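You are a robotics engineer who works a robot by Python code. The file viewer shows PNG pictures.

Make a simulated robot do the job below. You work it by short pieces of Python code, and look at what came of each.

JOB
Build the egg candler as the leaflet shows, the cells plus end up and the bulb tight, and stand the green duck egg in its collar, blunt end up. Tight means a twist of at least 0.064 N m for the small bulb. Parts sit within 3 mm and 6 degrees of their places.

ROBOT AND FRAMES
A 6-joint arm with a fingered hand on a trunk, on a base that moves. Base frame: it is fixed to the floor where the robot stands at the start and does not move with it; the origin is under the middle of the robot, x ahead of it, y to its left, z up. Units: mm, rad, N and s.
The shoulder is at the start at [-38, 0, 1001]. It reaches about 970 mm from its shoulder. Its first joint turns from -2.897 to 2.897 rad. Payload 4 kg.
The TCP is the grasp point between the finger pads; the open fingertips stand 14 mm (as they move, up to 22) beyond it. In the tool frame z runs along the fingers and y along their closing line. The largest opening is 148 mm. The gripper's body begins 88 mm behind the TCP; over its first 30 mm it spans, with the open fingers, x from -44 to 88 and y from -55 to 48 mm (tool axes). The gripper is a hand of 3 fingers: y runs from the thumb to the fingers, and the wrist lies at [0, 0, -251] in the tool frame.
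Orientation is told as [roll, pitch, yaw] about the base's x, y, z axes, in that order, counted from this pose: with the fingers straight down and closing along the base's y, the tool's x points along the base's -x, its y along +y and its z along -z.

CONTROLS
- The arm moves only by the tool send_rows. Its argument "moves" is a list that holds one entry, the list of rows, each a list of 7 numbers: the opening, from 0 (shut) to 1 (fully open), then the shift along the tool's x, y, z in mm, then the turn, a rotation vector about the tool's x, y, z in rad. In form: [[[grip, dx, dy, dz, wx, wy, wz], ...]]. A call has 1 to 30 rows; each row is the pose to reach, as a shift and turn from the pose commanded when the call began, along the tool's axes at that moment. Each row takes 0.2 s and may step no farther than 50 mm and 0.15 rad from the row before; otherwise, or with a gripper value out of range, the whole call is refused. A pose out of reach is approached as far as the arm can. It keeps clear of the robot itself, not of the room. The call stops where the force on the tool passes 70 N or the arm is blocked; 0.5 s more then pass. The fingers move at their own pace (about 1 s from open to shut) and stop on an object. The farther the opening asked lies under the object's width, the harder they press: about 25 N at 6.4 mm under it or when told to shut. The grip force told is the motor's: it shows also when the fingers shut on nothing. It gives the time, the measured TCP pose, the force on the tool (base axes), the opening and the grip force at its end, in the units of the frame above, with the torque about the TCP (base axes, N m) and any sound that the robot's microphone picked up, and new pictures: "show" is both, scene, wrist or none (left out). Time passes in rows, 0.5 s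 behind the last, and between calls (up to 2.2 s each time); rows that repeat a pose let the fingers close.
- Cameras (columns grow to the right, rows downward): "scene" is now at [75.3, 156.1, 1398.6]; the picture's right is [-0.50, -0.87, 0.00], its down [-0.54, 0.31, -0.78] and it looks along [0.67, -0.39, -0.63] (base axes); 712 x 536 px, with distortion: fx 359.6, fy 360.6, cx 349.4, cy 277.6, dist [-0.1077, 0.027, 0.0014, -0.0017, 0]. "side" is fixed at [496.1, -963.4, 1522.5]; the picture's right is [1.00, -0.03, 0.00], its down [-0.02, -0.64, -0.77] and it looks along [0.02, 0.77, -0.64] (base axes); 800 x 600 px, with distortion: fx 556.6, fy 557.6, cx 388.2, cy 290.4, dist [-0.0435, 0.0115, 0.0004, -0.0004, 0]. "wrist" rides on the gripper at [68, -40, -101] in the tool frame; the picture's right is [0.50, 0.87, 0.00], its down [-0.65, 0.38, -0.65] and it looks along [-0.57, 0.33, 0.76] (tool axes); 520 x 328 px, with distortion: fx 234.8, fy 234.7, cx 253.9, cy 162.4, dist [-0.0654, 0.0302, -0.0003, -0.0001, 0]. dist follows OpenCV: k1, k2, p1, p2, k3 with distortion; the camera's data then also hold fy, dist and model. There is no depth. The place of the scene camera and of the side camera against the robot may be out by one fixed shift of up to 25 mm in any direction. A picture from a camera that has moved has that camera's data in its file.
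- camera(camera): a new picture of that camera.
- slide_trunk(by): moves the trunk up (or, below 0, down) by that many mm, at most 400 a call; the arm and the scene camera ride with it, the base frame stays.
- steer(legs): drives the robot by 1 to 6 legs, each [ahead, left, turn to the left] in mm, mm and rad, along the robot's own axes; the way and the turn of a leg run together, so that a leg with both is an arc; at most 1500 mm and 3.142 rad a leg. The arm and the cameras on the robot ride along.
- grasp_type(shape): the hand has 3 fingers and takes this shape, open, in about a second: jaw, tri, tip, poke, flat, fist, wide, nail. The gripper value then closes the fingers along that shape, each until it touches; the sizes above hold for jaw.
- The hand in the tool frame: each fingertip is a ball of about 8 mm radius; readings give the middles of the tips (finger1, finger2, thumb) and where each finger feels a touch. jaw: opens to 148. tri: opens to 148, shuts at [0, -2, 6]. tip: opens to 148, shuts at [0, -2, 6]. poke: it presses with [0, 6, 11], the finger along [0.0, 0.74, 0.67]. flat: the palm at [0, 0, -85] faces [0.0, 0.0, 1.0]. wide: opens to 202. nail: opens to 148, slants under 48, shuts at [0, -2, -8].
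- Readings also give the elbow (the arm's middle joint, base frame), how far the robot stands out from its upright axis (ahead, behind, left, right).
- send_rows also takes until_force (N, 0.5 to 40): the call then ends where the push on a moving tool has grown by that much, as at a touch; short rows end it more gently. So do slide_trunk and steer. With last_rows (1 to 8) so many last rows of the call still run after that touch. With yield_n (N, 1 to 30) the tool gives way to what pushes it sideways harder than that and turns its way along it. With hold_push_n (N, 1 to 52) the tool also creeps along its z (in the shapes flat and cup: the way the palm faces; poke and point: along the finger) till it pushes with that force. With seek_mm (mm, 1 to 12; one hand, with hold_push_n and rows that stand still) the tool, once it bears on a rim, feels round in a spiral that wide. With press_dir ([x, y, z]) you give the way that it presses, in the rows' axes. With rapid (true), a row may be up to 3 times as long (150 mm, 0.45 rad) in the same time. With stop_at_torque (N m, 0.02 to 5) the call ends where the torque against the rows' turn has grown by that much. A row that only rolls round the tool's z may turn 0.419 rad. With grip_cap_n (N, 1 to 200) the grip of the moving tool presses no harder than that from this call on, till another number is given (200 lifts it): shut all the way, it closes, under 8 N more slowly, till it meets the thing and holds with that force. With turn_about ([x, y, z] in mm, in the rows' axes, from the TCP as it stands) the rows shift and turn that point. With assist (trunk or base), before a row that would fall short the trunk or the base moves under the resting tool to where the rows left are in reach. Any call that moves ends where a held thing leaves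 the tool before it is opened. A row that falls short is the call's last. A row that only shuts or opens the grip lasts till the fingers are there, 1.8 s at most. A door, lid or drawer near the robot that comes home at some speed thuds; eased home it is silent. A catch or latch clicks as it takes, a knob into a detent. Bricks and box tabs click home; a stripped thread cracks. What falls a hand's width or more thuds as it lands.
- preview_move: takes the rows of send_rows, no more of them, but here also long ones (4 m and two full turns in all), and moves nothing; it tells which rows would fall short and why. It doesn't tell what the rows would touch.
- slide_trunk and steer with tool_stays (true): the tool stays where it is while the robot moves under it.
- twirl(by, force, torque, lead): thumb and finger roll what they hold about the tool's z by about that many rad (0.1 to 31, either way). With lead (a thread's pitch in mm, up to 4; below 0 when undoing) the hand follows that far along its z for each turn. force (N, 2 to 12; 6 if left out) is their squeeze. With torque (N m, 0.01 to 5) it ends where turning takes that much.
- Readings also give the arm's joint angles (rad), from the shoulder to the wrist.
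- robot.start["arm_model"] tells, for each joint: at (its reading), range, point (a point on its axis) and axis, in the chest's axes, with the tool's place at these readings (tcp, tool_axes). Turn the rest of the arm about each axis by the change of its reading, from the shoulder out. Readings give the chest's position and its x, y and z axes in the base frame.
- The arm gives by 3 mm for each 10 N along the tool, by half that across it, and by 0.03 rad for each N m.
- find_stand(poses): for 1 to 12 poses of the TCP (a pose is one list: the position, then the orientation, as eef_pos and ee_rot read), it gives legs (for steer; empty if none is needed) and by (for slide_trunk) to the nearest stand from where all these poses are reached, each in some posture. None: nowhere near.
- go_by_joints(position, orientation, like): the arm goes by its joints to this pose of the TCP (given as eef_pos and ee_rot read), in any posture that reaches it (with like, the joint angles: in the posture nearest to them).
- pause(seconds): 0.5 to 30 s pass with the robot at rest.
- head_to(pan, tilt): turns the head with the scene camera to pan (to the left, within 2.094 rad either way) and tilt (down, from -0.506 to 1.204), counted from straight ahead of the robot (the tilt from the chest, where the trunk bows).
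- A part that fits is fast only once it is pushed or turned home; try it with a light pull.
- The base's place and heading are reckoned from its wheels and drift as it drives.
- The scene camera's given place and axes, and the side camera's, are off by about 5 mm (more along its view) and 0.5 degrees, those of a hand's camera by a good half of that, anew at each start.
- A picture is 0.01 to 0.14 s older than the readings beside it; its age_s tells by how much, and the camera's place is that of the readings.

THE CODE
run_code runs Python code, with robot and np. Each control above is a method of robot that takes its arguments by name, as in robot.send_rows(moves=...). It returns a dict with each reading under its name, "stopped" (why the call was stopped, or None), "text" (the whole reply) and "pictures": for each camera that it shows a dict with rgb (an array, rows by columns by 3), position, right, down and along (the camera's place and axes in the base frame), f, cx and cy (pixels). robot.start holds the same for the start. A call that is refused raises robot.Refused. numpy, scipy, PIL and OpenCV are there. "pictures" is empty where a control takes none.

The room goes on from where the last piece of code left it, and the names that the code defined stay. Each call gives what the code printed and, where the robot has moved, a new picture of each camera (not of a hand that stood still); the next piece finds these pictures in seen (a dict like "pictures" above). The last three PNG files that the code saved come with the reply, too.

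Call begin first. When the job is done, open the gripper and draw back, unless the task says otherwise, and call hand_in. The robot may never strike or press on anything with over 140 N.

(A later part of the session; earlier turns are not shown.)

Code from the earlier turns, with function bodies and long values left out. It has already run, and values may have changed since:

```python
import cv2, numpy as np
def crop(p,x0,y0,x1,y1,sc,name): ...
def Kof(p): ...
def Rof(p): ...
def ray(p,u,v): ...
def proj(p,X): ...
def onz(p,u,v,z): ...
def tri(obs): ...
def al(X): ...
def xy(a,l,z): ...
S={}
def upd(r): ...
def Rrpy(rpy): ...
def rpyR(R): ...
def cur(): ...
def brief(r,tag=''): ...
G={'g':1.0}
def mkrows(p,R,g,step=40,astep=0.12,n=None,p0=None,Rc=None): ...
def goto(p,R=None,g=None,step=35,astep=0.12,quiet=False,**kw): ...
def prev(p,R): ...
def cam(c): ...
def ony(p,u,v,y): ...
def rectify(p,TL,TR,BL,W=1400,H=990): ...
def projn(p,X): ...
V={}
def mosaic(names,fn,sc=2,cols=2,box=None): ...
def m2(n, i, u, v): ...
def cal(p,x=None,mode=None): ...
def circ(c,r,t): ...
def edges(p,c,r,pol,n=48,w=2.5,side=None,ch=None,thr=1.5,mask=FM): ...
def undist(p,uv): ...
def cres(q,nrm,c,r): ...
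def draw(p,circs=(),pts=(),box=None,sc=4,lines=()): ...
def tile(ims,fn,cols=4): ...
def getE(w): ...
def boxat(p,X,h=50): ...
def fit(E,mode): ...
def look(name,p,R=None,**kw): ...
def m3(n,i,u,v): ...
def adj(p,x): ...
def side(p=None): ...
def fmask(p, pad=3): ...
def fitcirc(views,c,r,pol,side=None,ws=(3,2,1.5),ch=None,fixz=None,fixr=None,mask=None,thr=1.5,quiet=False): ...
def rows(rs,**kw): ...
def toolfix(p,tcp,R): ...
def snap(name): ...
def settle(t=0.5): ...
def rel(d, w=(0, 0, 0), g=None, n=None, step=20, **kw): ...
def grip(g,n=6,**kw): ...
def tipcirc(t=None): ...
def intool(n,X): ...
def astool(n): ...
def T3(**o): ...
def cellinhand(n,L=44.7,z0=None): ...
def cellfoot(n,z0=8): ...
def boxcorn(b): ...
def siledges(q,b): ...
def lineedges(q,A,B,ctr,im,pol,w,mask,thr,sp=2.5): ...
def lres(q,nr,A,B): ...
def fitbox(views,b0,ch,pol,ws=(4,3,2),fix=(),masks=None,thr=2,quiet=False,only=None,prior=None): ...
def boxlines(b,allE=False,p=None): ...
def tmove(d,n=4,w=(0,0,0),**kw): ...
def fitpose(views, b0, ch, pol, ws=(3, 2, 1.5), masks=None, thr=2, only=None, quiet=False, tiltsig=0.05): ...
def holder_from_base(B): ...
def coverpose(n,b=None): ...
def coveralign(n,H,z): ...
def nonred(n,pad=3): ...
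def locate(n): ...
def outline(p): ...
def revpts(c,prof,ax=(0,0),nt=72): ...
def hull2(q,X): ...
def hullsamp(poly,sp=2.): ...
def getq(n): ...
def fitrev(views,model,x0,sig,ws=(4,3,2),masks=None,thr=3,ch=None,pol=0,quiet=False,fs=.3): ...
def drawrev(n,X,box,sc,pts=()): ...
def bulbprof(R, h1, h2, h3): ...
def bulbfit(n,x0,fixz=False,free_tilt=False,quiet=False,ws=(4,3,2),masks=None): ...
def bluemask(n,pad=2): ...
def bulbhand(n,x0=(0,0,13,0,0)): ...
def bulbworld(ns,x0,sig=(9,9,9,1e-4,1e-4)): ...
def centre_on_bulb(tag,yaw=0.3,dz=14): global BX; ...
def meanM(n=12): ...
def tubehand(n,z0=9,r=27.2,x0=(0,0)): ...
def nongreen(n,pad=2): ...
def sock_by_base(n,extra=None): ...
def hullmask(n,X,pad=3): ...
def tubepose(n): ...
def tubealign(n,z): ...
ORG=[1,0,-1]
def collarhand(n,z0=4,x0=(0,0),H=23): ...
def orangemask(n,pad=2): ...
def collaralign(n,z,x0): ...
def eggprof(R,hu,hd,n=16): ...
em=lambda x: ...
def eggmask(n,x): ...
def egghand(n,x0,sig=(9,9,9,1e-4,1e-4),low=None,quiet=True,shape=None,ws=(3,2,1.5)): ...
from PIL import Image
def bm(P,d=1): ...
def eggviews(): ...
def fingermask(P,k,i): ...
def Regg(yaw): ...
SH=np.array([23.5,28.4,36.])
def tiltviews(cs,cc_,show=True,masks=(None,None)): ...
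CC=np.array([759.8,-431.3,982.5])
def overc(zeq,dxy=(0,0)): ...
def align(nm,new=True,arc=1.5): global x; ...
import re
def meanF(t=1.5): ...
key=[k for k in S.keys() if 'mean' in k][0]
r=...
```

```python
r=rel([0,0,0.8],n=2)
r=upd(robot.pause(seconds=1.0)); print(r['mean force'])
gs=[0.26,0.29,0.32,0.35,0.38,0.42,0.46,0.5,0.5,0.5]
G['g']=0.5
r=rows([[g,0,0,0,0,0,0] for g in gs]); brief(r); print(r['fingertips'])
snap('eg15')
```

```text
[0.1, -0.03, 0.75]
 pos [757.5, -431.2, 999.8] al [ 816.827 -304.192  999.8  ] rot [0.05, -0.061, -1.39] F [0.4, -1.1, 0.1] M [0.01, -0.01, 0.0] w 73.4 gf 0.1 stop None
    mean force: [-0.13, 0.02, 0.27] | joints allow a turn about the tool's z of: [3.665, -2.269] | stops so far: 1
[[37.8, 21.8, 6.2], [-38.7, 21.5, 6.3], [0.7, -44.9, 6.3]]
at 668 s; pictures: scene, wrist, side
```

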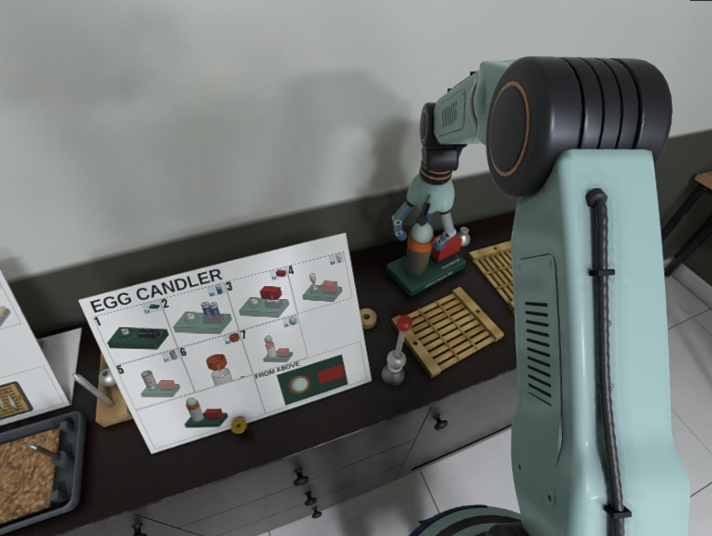

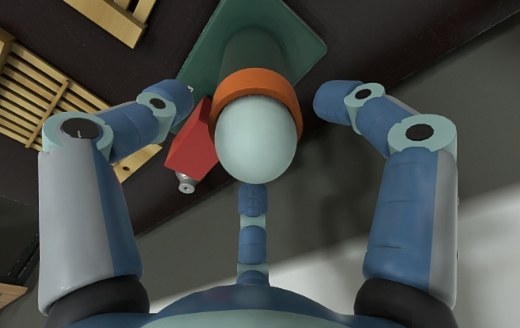

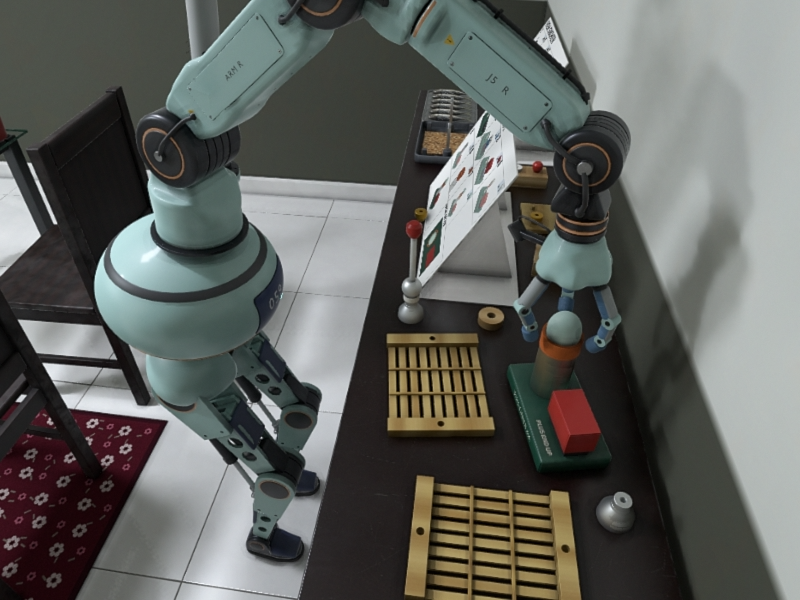

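```python
r=rel([0,0,55],step=6,until_force=3); brief(r)
G['g']=0.7
for nm,yw in (('f1',-1.39),('f2',-2.8),('f3',0.0)):
    if nm=='f3': goto([759.8,-431.5,1055],-1.39,quiet=True)
    goto([759.8,-431.5,1055],yw); settle(0.6); snap(nm)
goto([759.8,-431.5,1100],-1.0)
ims=[draw(n,box=boxat(n,[759.8,-431.5,985],70),sc=3.5) for n in ('f1','f2','f3')]
Image.fromarray(np.hstack(ims)).save('w.png')
```

```text
pos [756.7, -430.0, 1055.5] al [ 815.845 -303.136 1055.5  ] rot [0.05, -0.061, -1.39] F [-0.2, 0.3, -0.2] M [0.01, -0.01, -0.01] w 73.4 gf 0.1 stop None
    joints allow a turn about the tool's z of: [3.665, -2.269] | stops so far: 1
 pos [759.7, -431.6, 1055.3] al [ 819.063 -304.234 1055.3  ] rot [0.007, 0.002, -1.39] F [0.4, -0.1, 0.7] M [0.0, 0.02, -0.04] w 100.5 gf 0.1 stop None
    joints allow a turn about the tool's z of: [3.665, -2.269] | stops so far: 1
 pos [759.3, -432.4, 1053.7] al [ 818.796 -305.088 1053.7  ] rot [0.0, -0.003, -2.801] F [0.1, -0.4, -0.2] M [0.02, -0.02, -0.01] w 101.6 gf 0.1 stop None
    joints allow a turn about the tool's z of: [2.269, -3.665] | stops so far: 1
 pos [758.5, -430.5, 1055.4] al [ 817.702 -303.341 1055.4  ] rot [-0.003, 0.005, 0.007] F [-0.9, 0.3, -0.6] M [0.01, 0.01, 0.01] w 101.6 gf 0.0 stop None
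    joints allow a turn about the tool's z of: [5.061, -0.873] | stops so far: 1
 pos [760.2, -432.0, 1100.2] al [ 819.621 -304.549 1100.2  ] rot [0.004, -0.002, -1.003] F [0.5, 0.2, -0.3] M [0.03, -0.01, 0.01] w 101.7 gf 0.1 stop None
    joints allow a turn about the tool's z of: [4.014, -1.92] | stops so far: 1
at 683 s; pictures: scene, wrist, side, w.png
```

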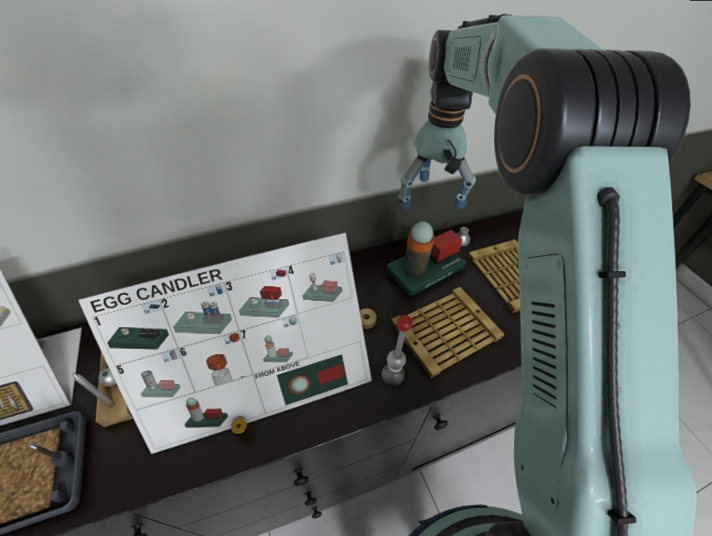

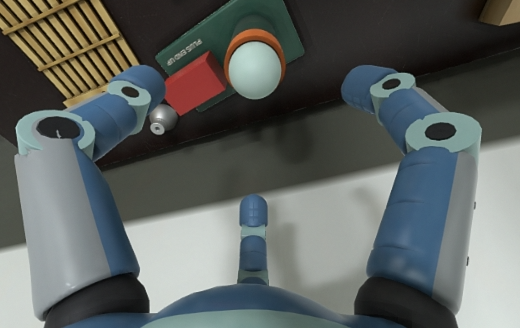

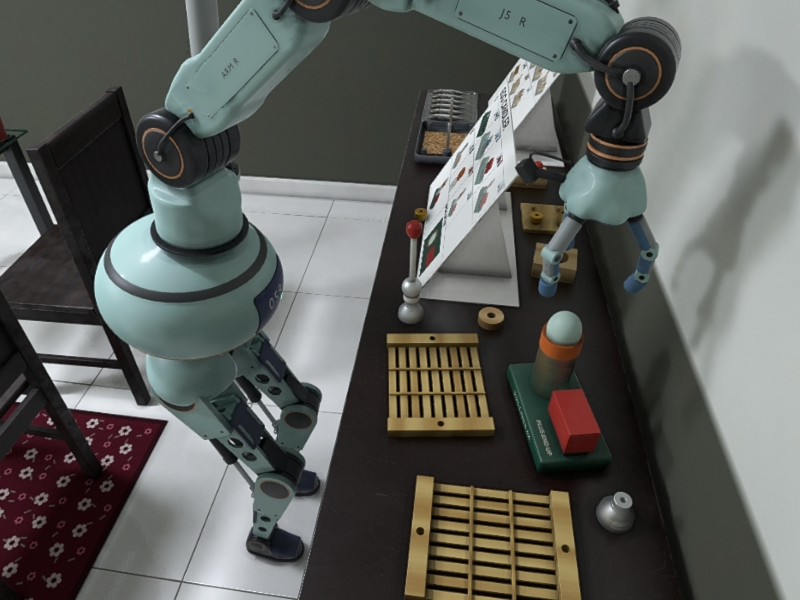

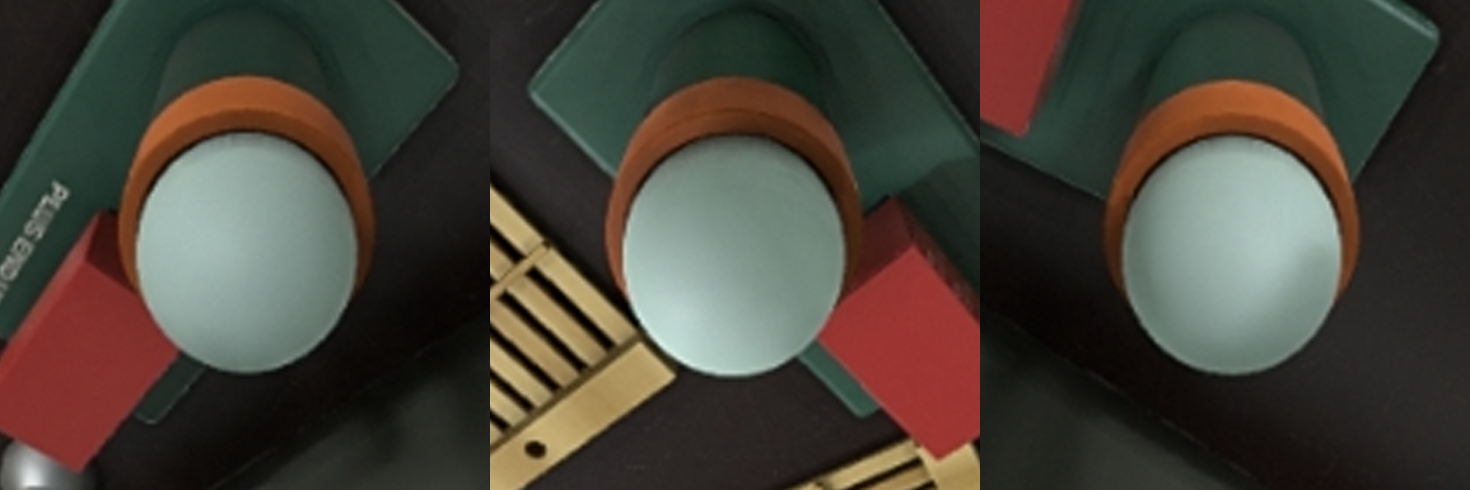

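```python
ims=[];A=[];bb=[]
for n in ('f1','f2','f3'):
    q=cal(n)
    cc=fitcirc([n],CC,24.3,1,side=('near',1.2),ch=ORG,fixz=982.5,fixr=24.3,ws=(3,2,1.5))
    # egg seated in the ring: it turns about a point 16 mm under its equator
    mod=lambda x:em(np.r_[x[0],x[1],x[2],SH,-(x[1]-cc[1])/16,(x[0]-cc[0])/16])
    xx=fitrev([n],mod,np.r_[cc[:2],989],[9,9,9],ws=(3,2,1.5),ch=[-1,1,0],pol=-1,thr=1)
    v=cc[:3]-q['position'];lat=np.array([-v[1],v[0]]);lat/=np.linalg.norm(lat)
    print(n,'offset',xx[:2]-cc[:2],'lateral',(xx[:2]-cc[:2])@lat); A.append(lat);bb.append((xx[:2]-cc[:2])@lat)
    ims.append(drawrev(n,mod(xx),boxat(n,[759.8,-431.5,985],55),4.5))
o=np.linalg.lstsq(np.array(A),np.array(bb),rcond=None)[0];print('offset',o,'lean deg',np.degrees(np.linalg.norm(o)/16))
Image.fromarray(np.hstack(ims)).save('w.png')
P1=side();P2=cam('scene')
Image.fromarray(np.hstack([draw(P1,box=(490,300,630,480),sc=5),draw(P2,box=(380,200,480,300),sc=9)])).save('e.png')
```

```text
circle [ 759.811 -431.988  982.5     24.299] al [ 819.235 -304.6    982.5  ] med 0.09 38
rev [ 758.7   -430.71   991.817] med px 0.49 107
f1 offset [-1.111  1.278] lateral 0.0035714507134862418
circle [ 758.609 -431.957  982.5     24.299] al [ 818.043 -304.762  982.5  ] med 0.09 38
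rev [ 759.882 -430.135  992.981] med px 0.46 106
f2 offset [1.274 1.822] lateral -0.23032372891036001
circle [ 759.816 -430.363  982.5     24.299] al [ 818.979 -302.994  982.5  ] med 0.09 38
rev [ 758.449 -431.166  991.518] med px 0.51 107
f3 offset [-1.367 -0.804] lateral 0.001742181369833076
offset [-0.102  0.069] lean deg 0.4399632443522081
at 683 s; pictures: w.png, e.png
```

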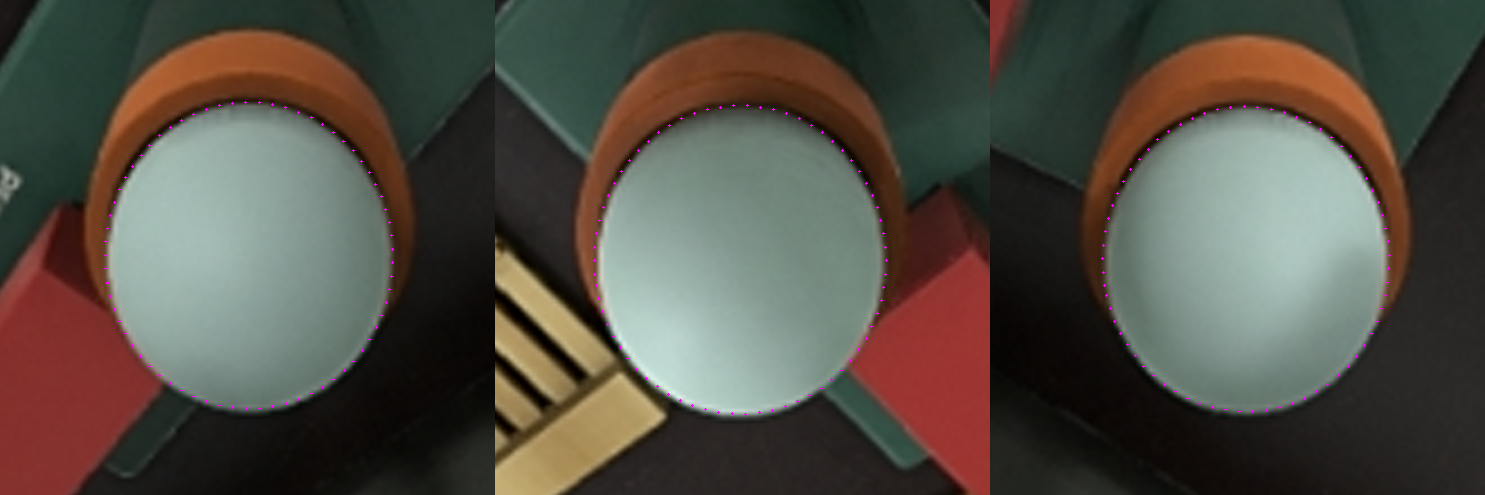

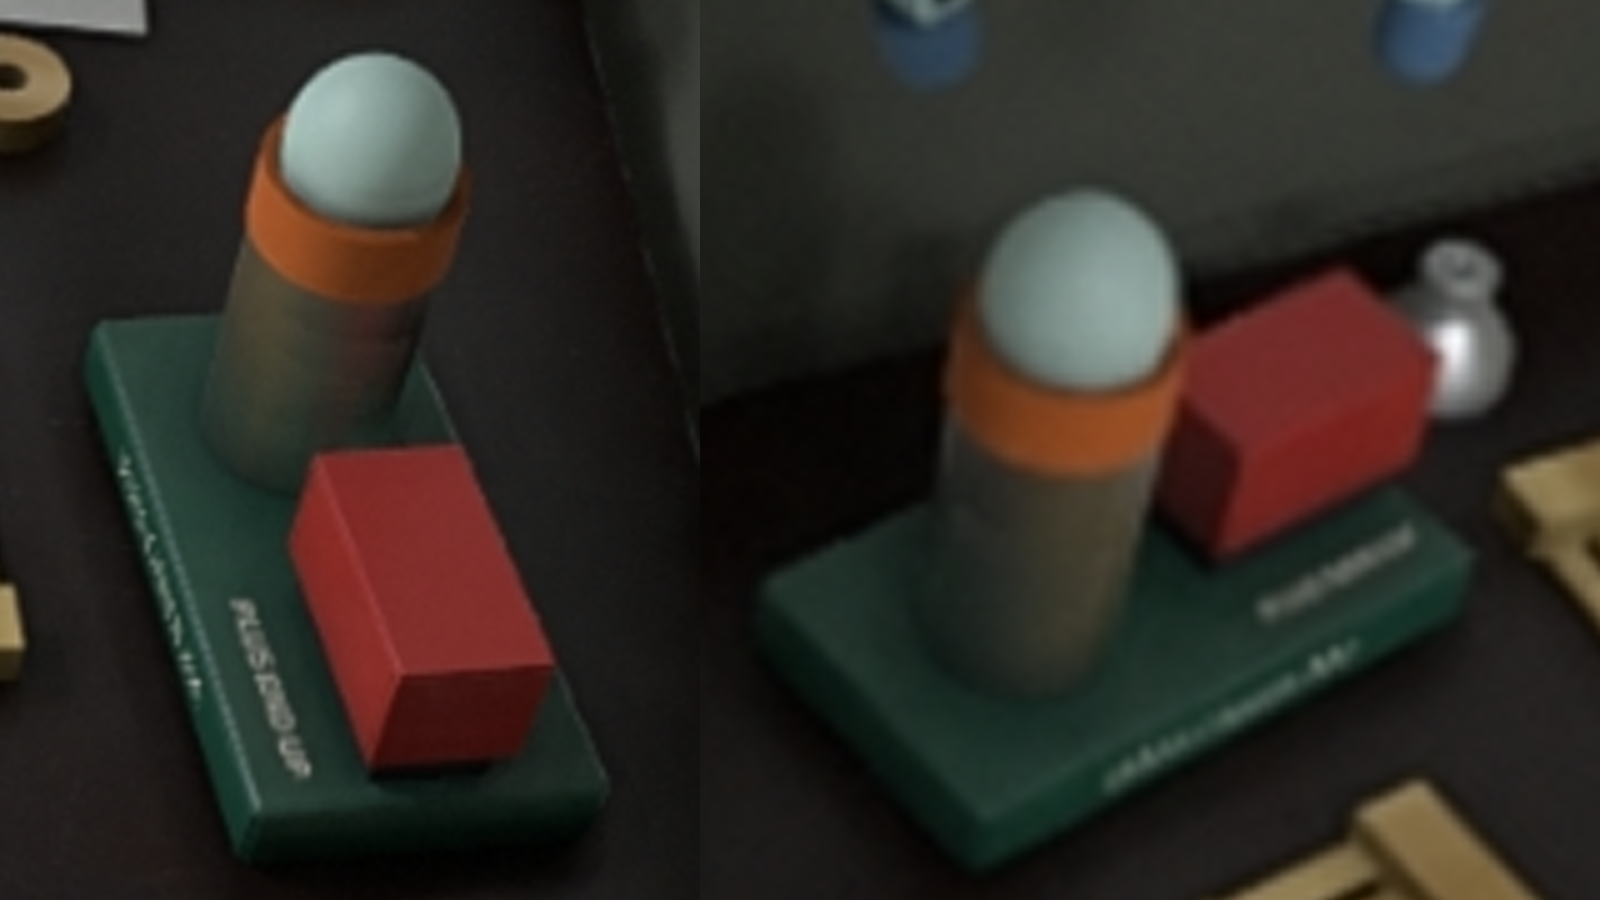

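```python
goto([759.8,-431.5,1200],-1.0,g=1.0)
goto(xy(640,-340,1220),-1.0)
print(list(V.keys()))
P1=cam('side'); P0=robot.start['pictures']['side']
Image.fromarray(np.hstack([cv2.resize(P0['rgb'][60:600,360:720],None,fx=2,fy=2,interpolation=cv2.INTER_CUBIC),cv2.resize(P1['rgb'][60:600,360:720],None,fx=2,fy=2,interpolation=cv2.INTER_CUBIC)])).save('cmp.png')
P2=cam('scene')
Image.fromarray(draw(P2,box=(80,225,380,460),sc=5)).save('e.png')
```

```text
pos [760.6, -432.5, 1200.4] al [ 820.096 -304.978 1200.4  ] rot [-0.001, 0.004, -1.003] F [0.4, -0.2, -0.4] M [-0.03, -0.01, -0.02] w 146.1 gf 0.0 stop None
    joints allow a turn about the tool's z of: [4.014, -1.92] | stops so far: 1
 pos [577.8, -439.1, 1220.0] al [ 640.718 -340.797 1220.   ] rot [0.0, -0.004, -0.996] F [0.0, -0.2, -0.5] M [-0.01, 0.0, 0.0] w 146.1 gf 0.0 stop None
    joints allow a turn about the tool's z of: [4.189, -1.571] | stops so far: 1
['s0', 's1', 's2', 's3', 's4', 's5', 's6', 's7', 's8', 's9', 's10', 't0', 't1', 't2', 't3', 'g50', 'g35', 'g18', 'u0', 'u1', 'u2', 'u3', 'u4', 'v0', 'v1', 'v2', 'v3', 'v4', 'v5', 'v6', 'v7', 'v8', 'v9', 'v10', 'w0', 'w1', 'w2', 'x0', 'x1', 'x2', 'x3', 'x4', 'l0', 'y0', 'y1', 'y2', 'y3', 'y4', 'y5', 'y6', 'y7', 'y8', 'y9', 'y10', 'y11', 'y12', 'y13', 'y14', 'y15', 'z0', 'z1', 'z2', 'z3', 'z4', 'z5', 'z6', 'c0', 'c1', 'c2', 'c3', 'c4', 'c5', 'c6', 'c7', 'c8', 'c9', 'd0', 'd1', 'd2', 'd3', 'd4', 'd5', 'd6', 'e0', 'e1', 'e2', 'f0', 'f1', 'f2', 'f3', 'tip50', 'tip30', 'tip17', 'b0', 'b1', 'b2', 'b3', 'b4', 'b5', 'b6', 'b7', 'b8', 'b9', 'b10', 'b11', 'b12', 'b13', 'b14', 'b15', 'b16', 'b17', 'b18', 'b19', 'b20', 'b21', 'g0', 'g1', 'g2', 'g3', 'g4', 'g5', 'g6', 'g7', 'g8', 'g9', 'g10', 'g11', 'h0', 'h1', 'h2', 'h3', 'h4', 'h5', 'h6', 'h7', 'h8', 'h9', 'h10', 'h11', 'h12',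 'i0', 'i1', 'j0', 'j1', 'j2', 'j3', 'k0', 'k1', 'k2', 'k3', 'k4', 'k5', 'k6', 'k7', 'k8', 'k9', 'k10', 'k11', 'k12', 'k13', 'eg10', 'eg11', 'eg12', 'eg13', 'eg14', 'eg15']
at 686 s; pictures: scene, wrist, side, cmp.png, e.png
```

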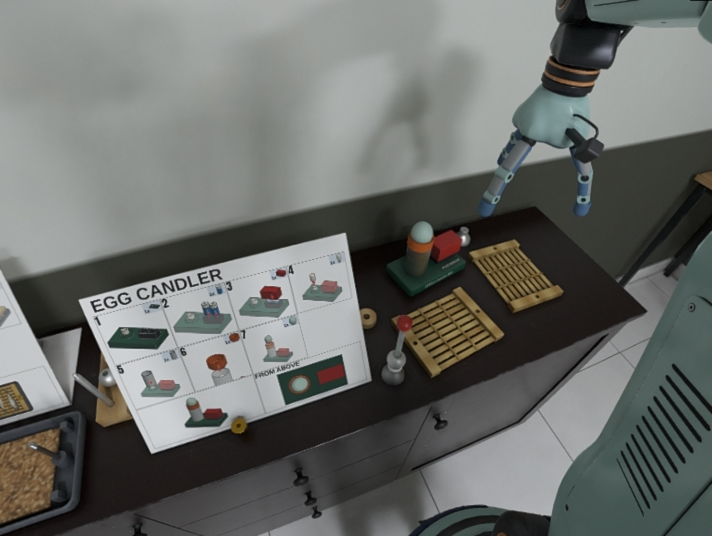

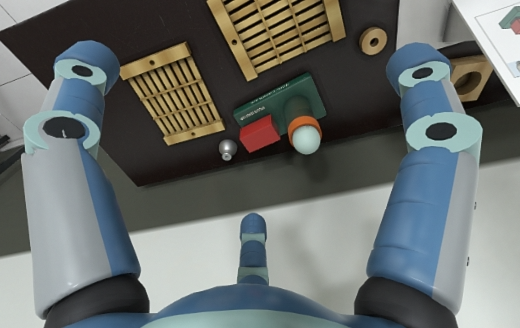

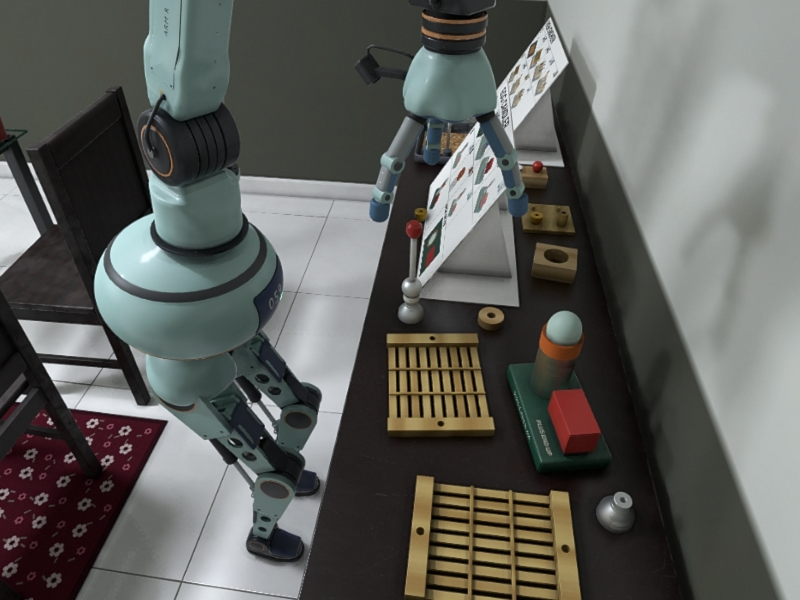

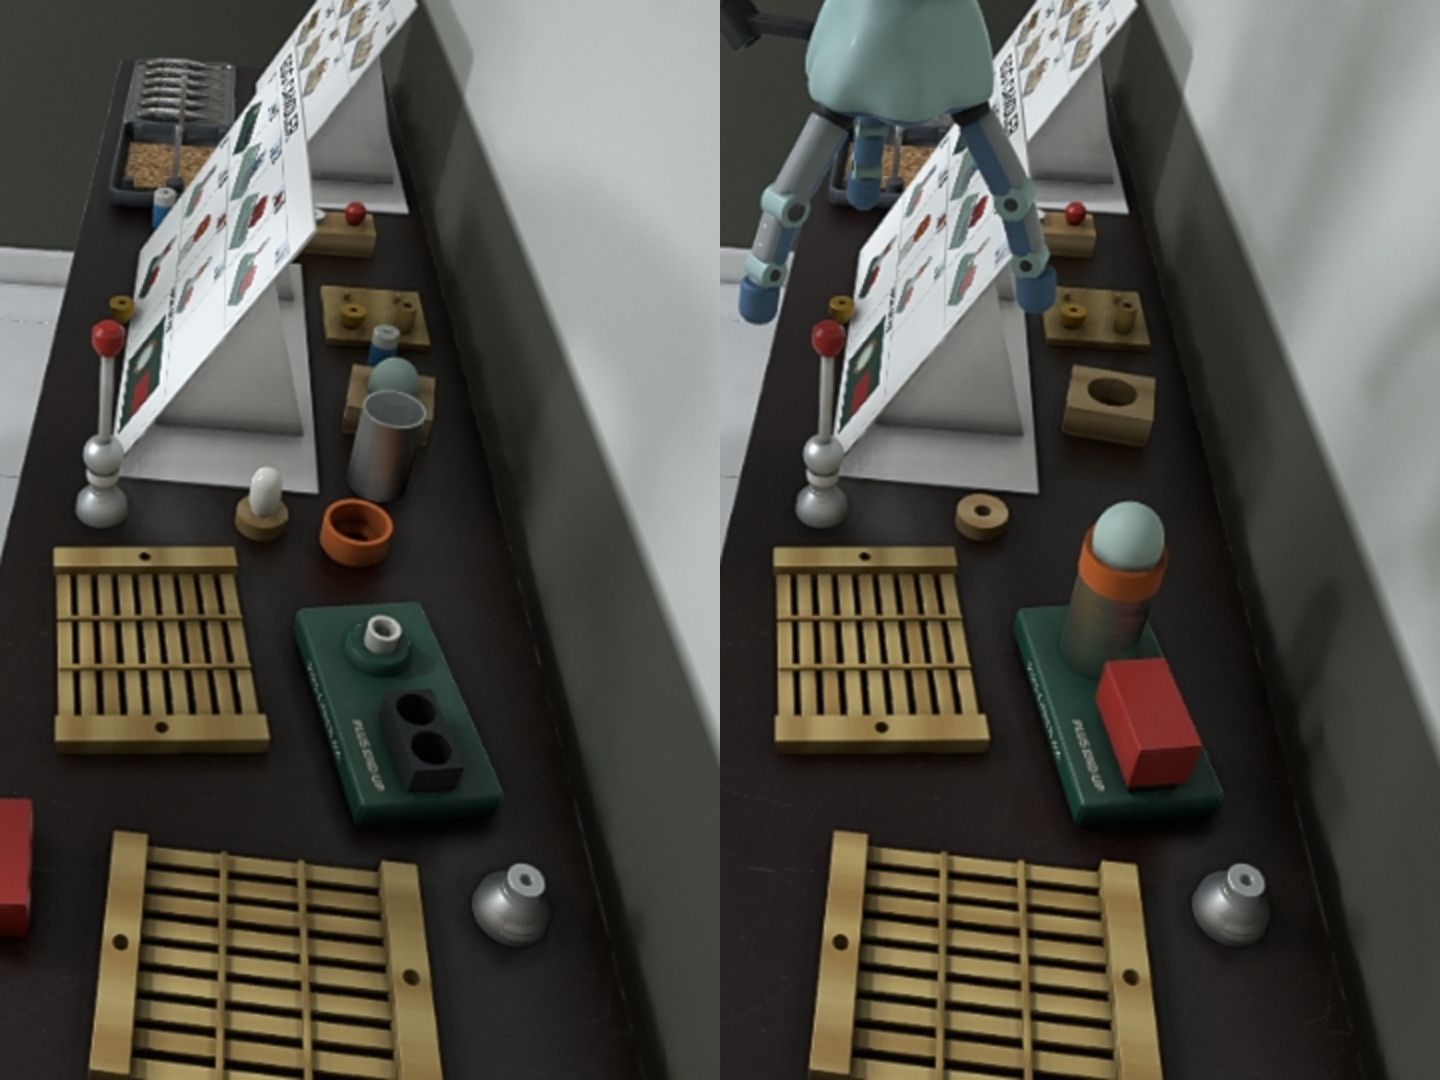

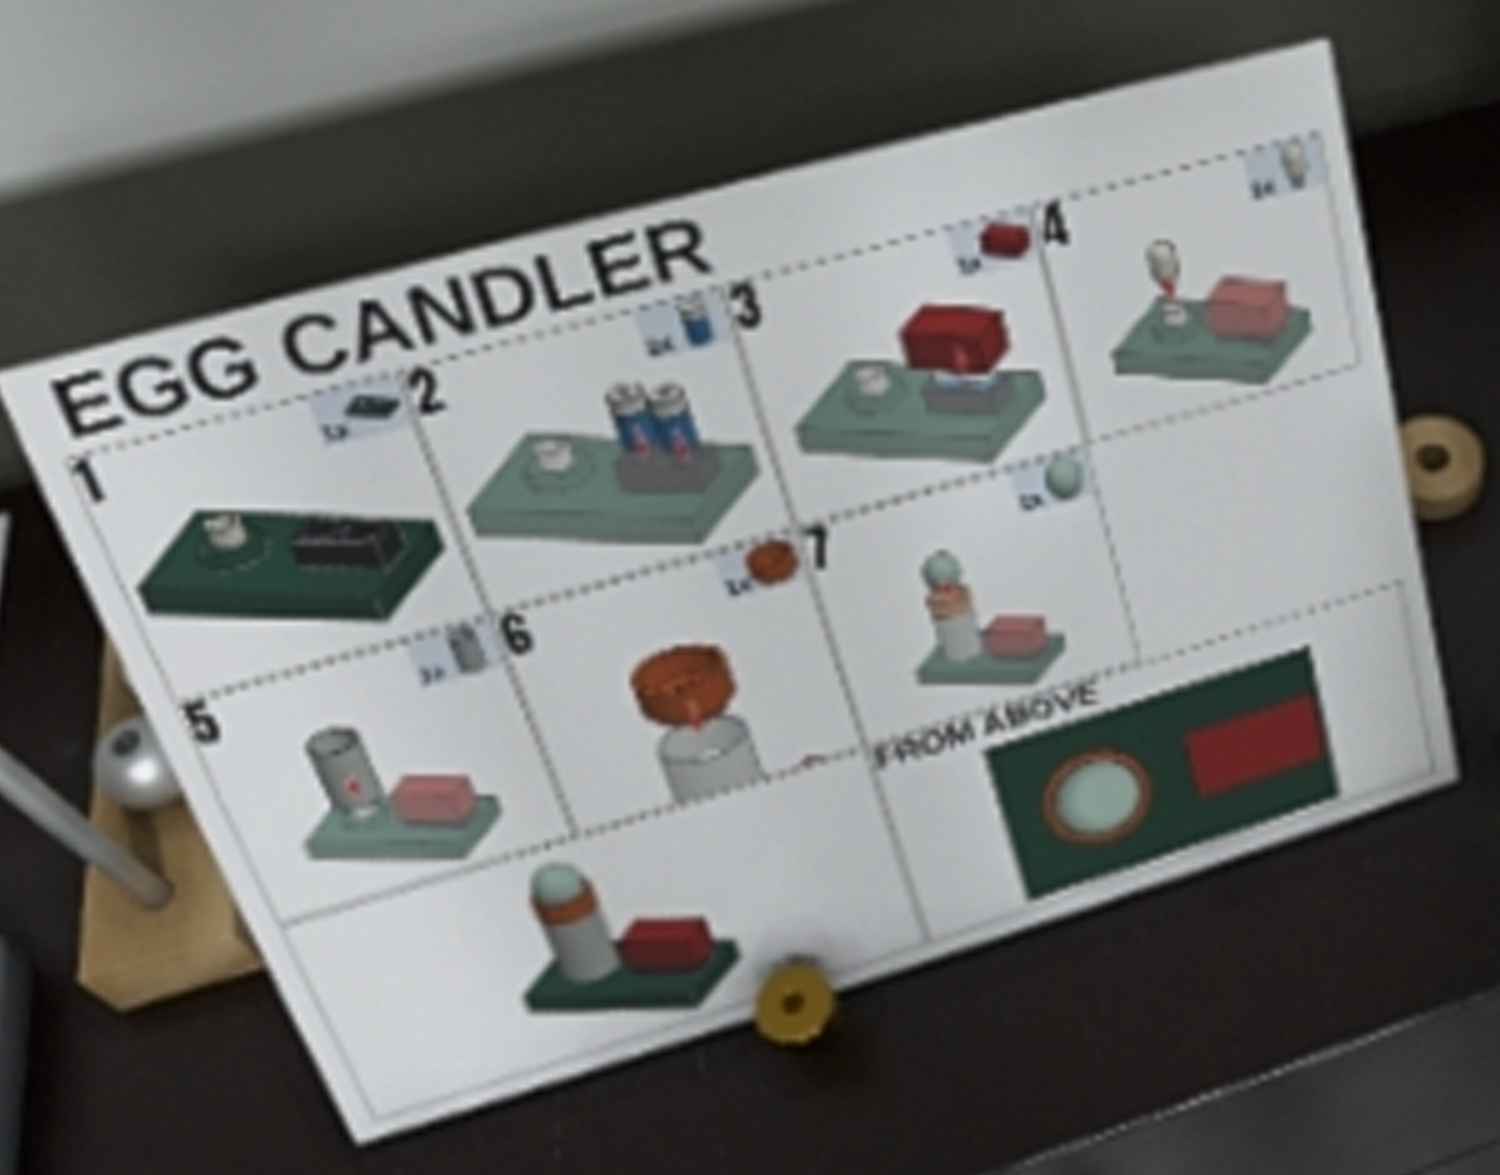

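```python
a=cam('side')['rgb'].astype(float)
r=upd(robot.pause(seconds=15)); brief(r)
b=cam('side')['rgb'].astype(float)
ga=cv2.cvtColor(a[300:370,530:600].astype(np.uint8),cv2.COLOR_RGB2GRAY).astype(np.float32);gb=cv2.cvtColor(b[300:370,530:600].astype(np.uint8),cv2.COLOR_RGB2GRAY).astype(np.float32)
print(cv2.phaseCorrelate(ga,gb), np.abs(ga-gb).mean())
Image.fromarray(np.hstack([cv2.resize(i[300:480,490:630].astype(np.uint8),None,fx=4,fy=4,interpolation=cv2.INTER_CUBIC) for i in (a,b)])).save('cmp.png')
```

```text
pos [577.8, -438.8, 1219.9] al [ 640.67  -340.501 1219.9  ] rot [-0.002, -0.002, -0.996] F [-0.1, 0.2, 0.0] M [-0.02, 0.06, 0.03] w 146.1 gf 0.0 stop None
    mean force: [-0.05, -0.02, 0.01] | stops so far: 1
((0.019116998368964744, -0.02069483314291176), 0.9823859433333079) 0.76612246
at 701 s; pictures: scene, wrist, side, cmp.png
```

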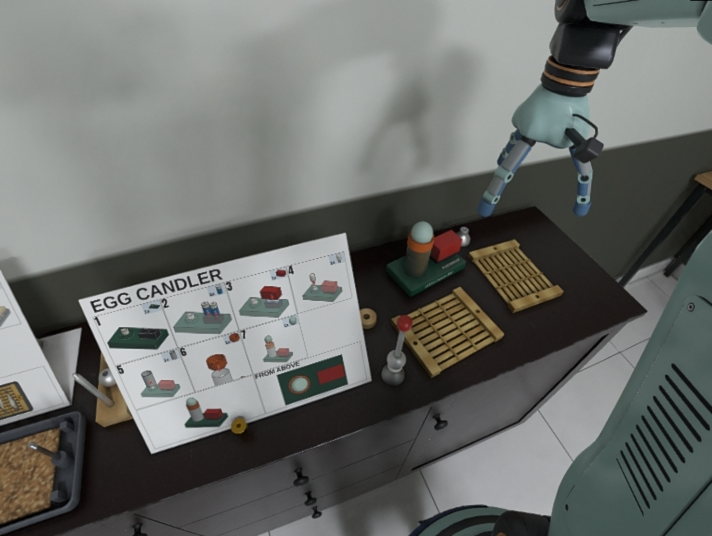

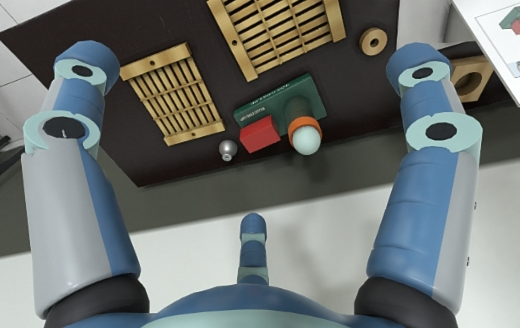

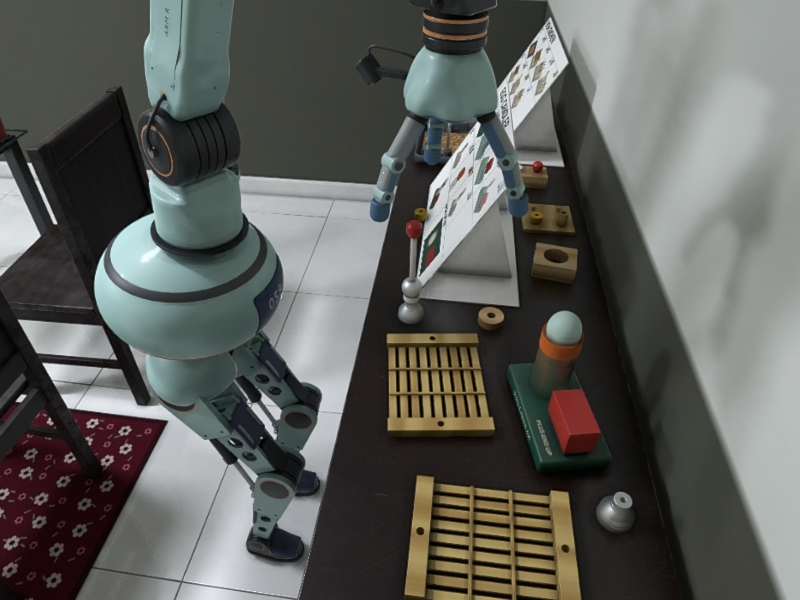

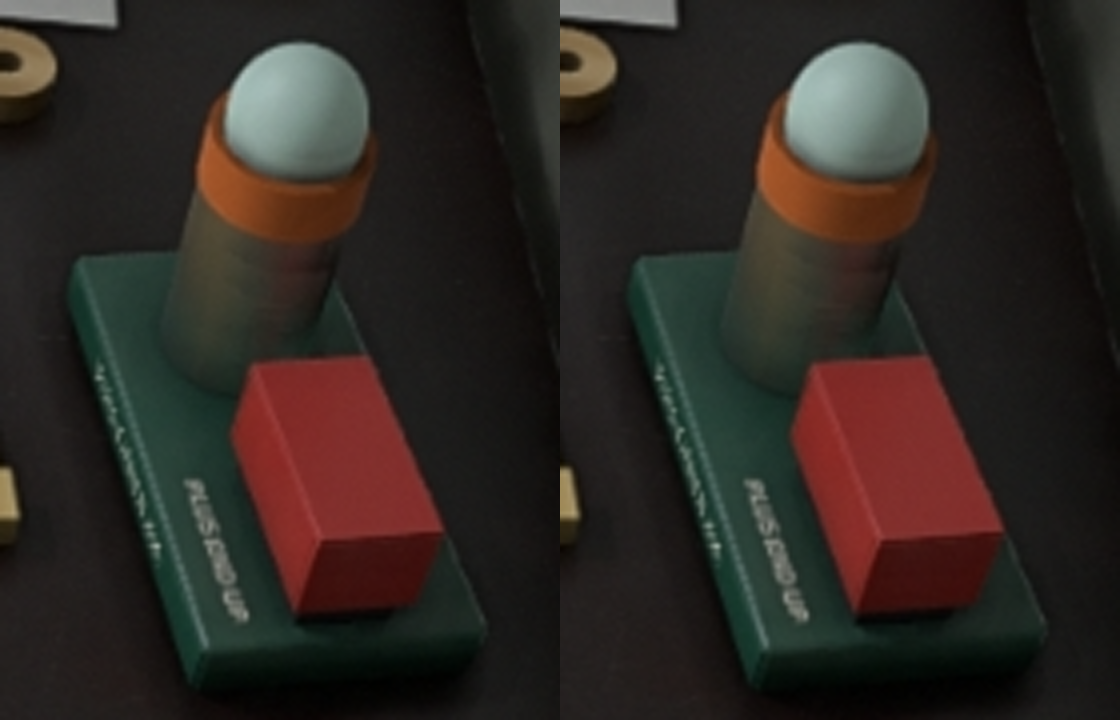

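Request:
hand_in()

```text
Handed in.
```

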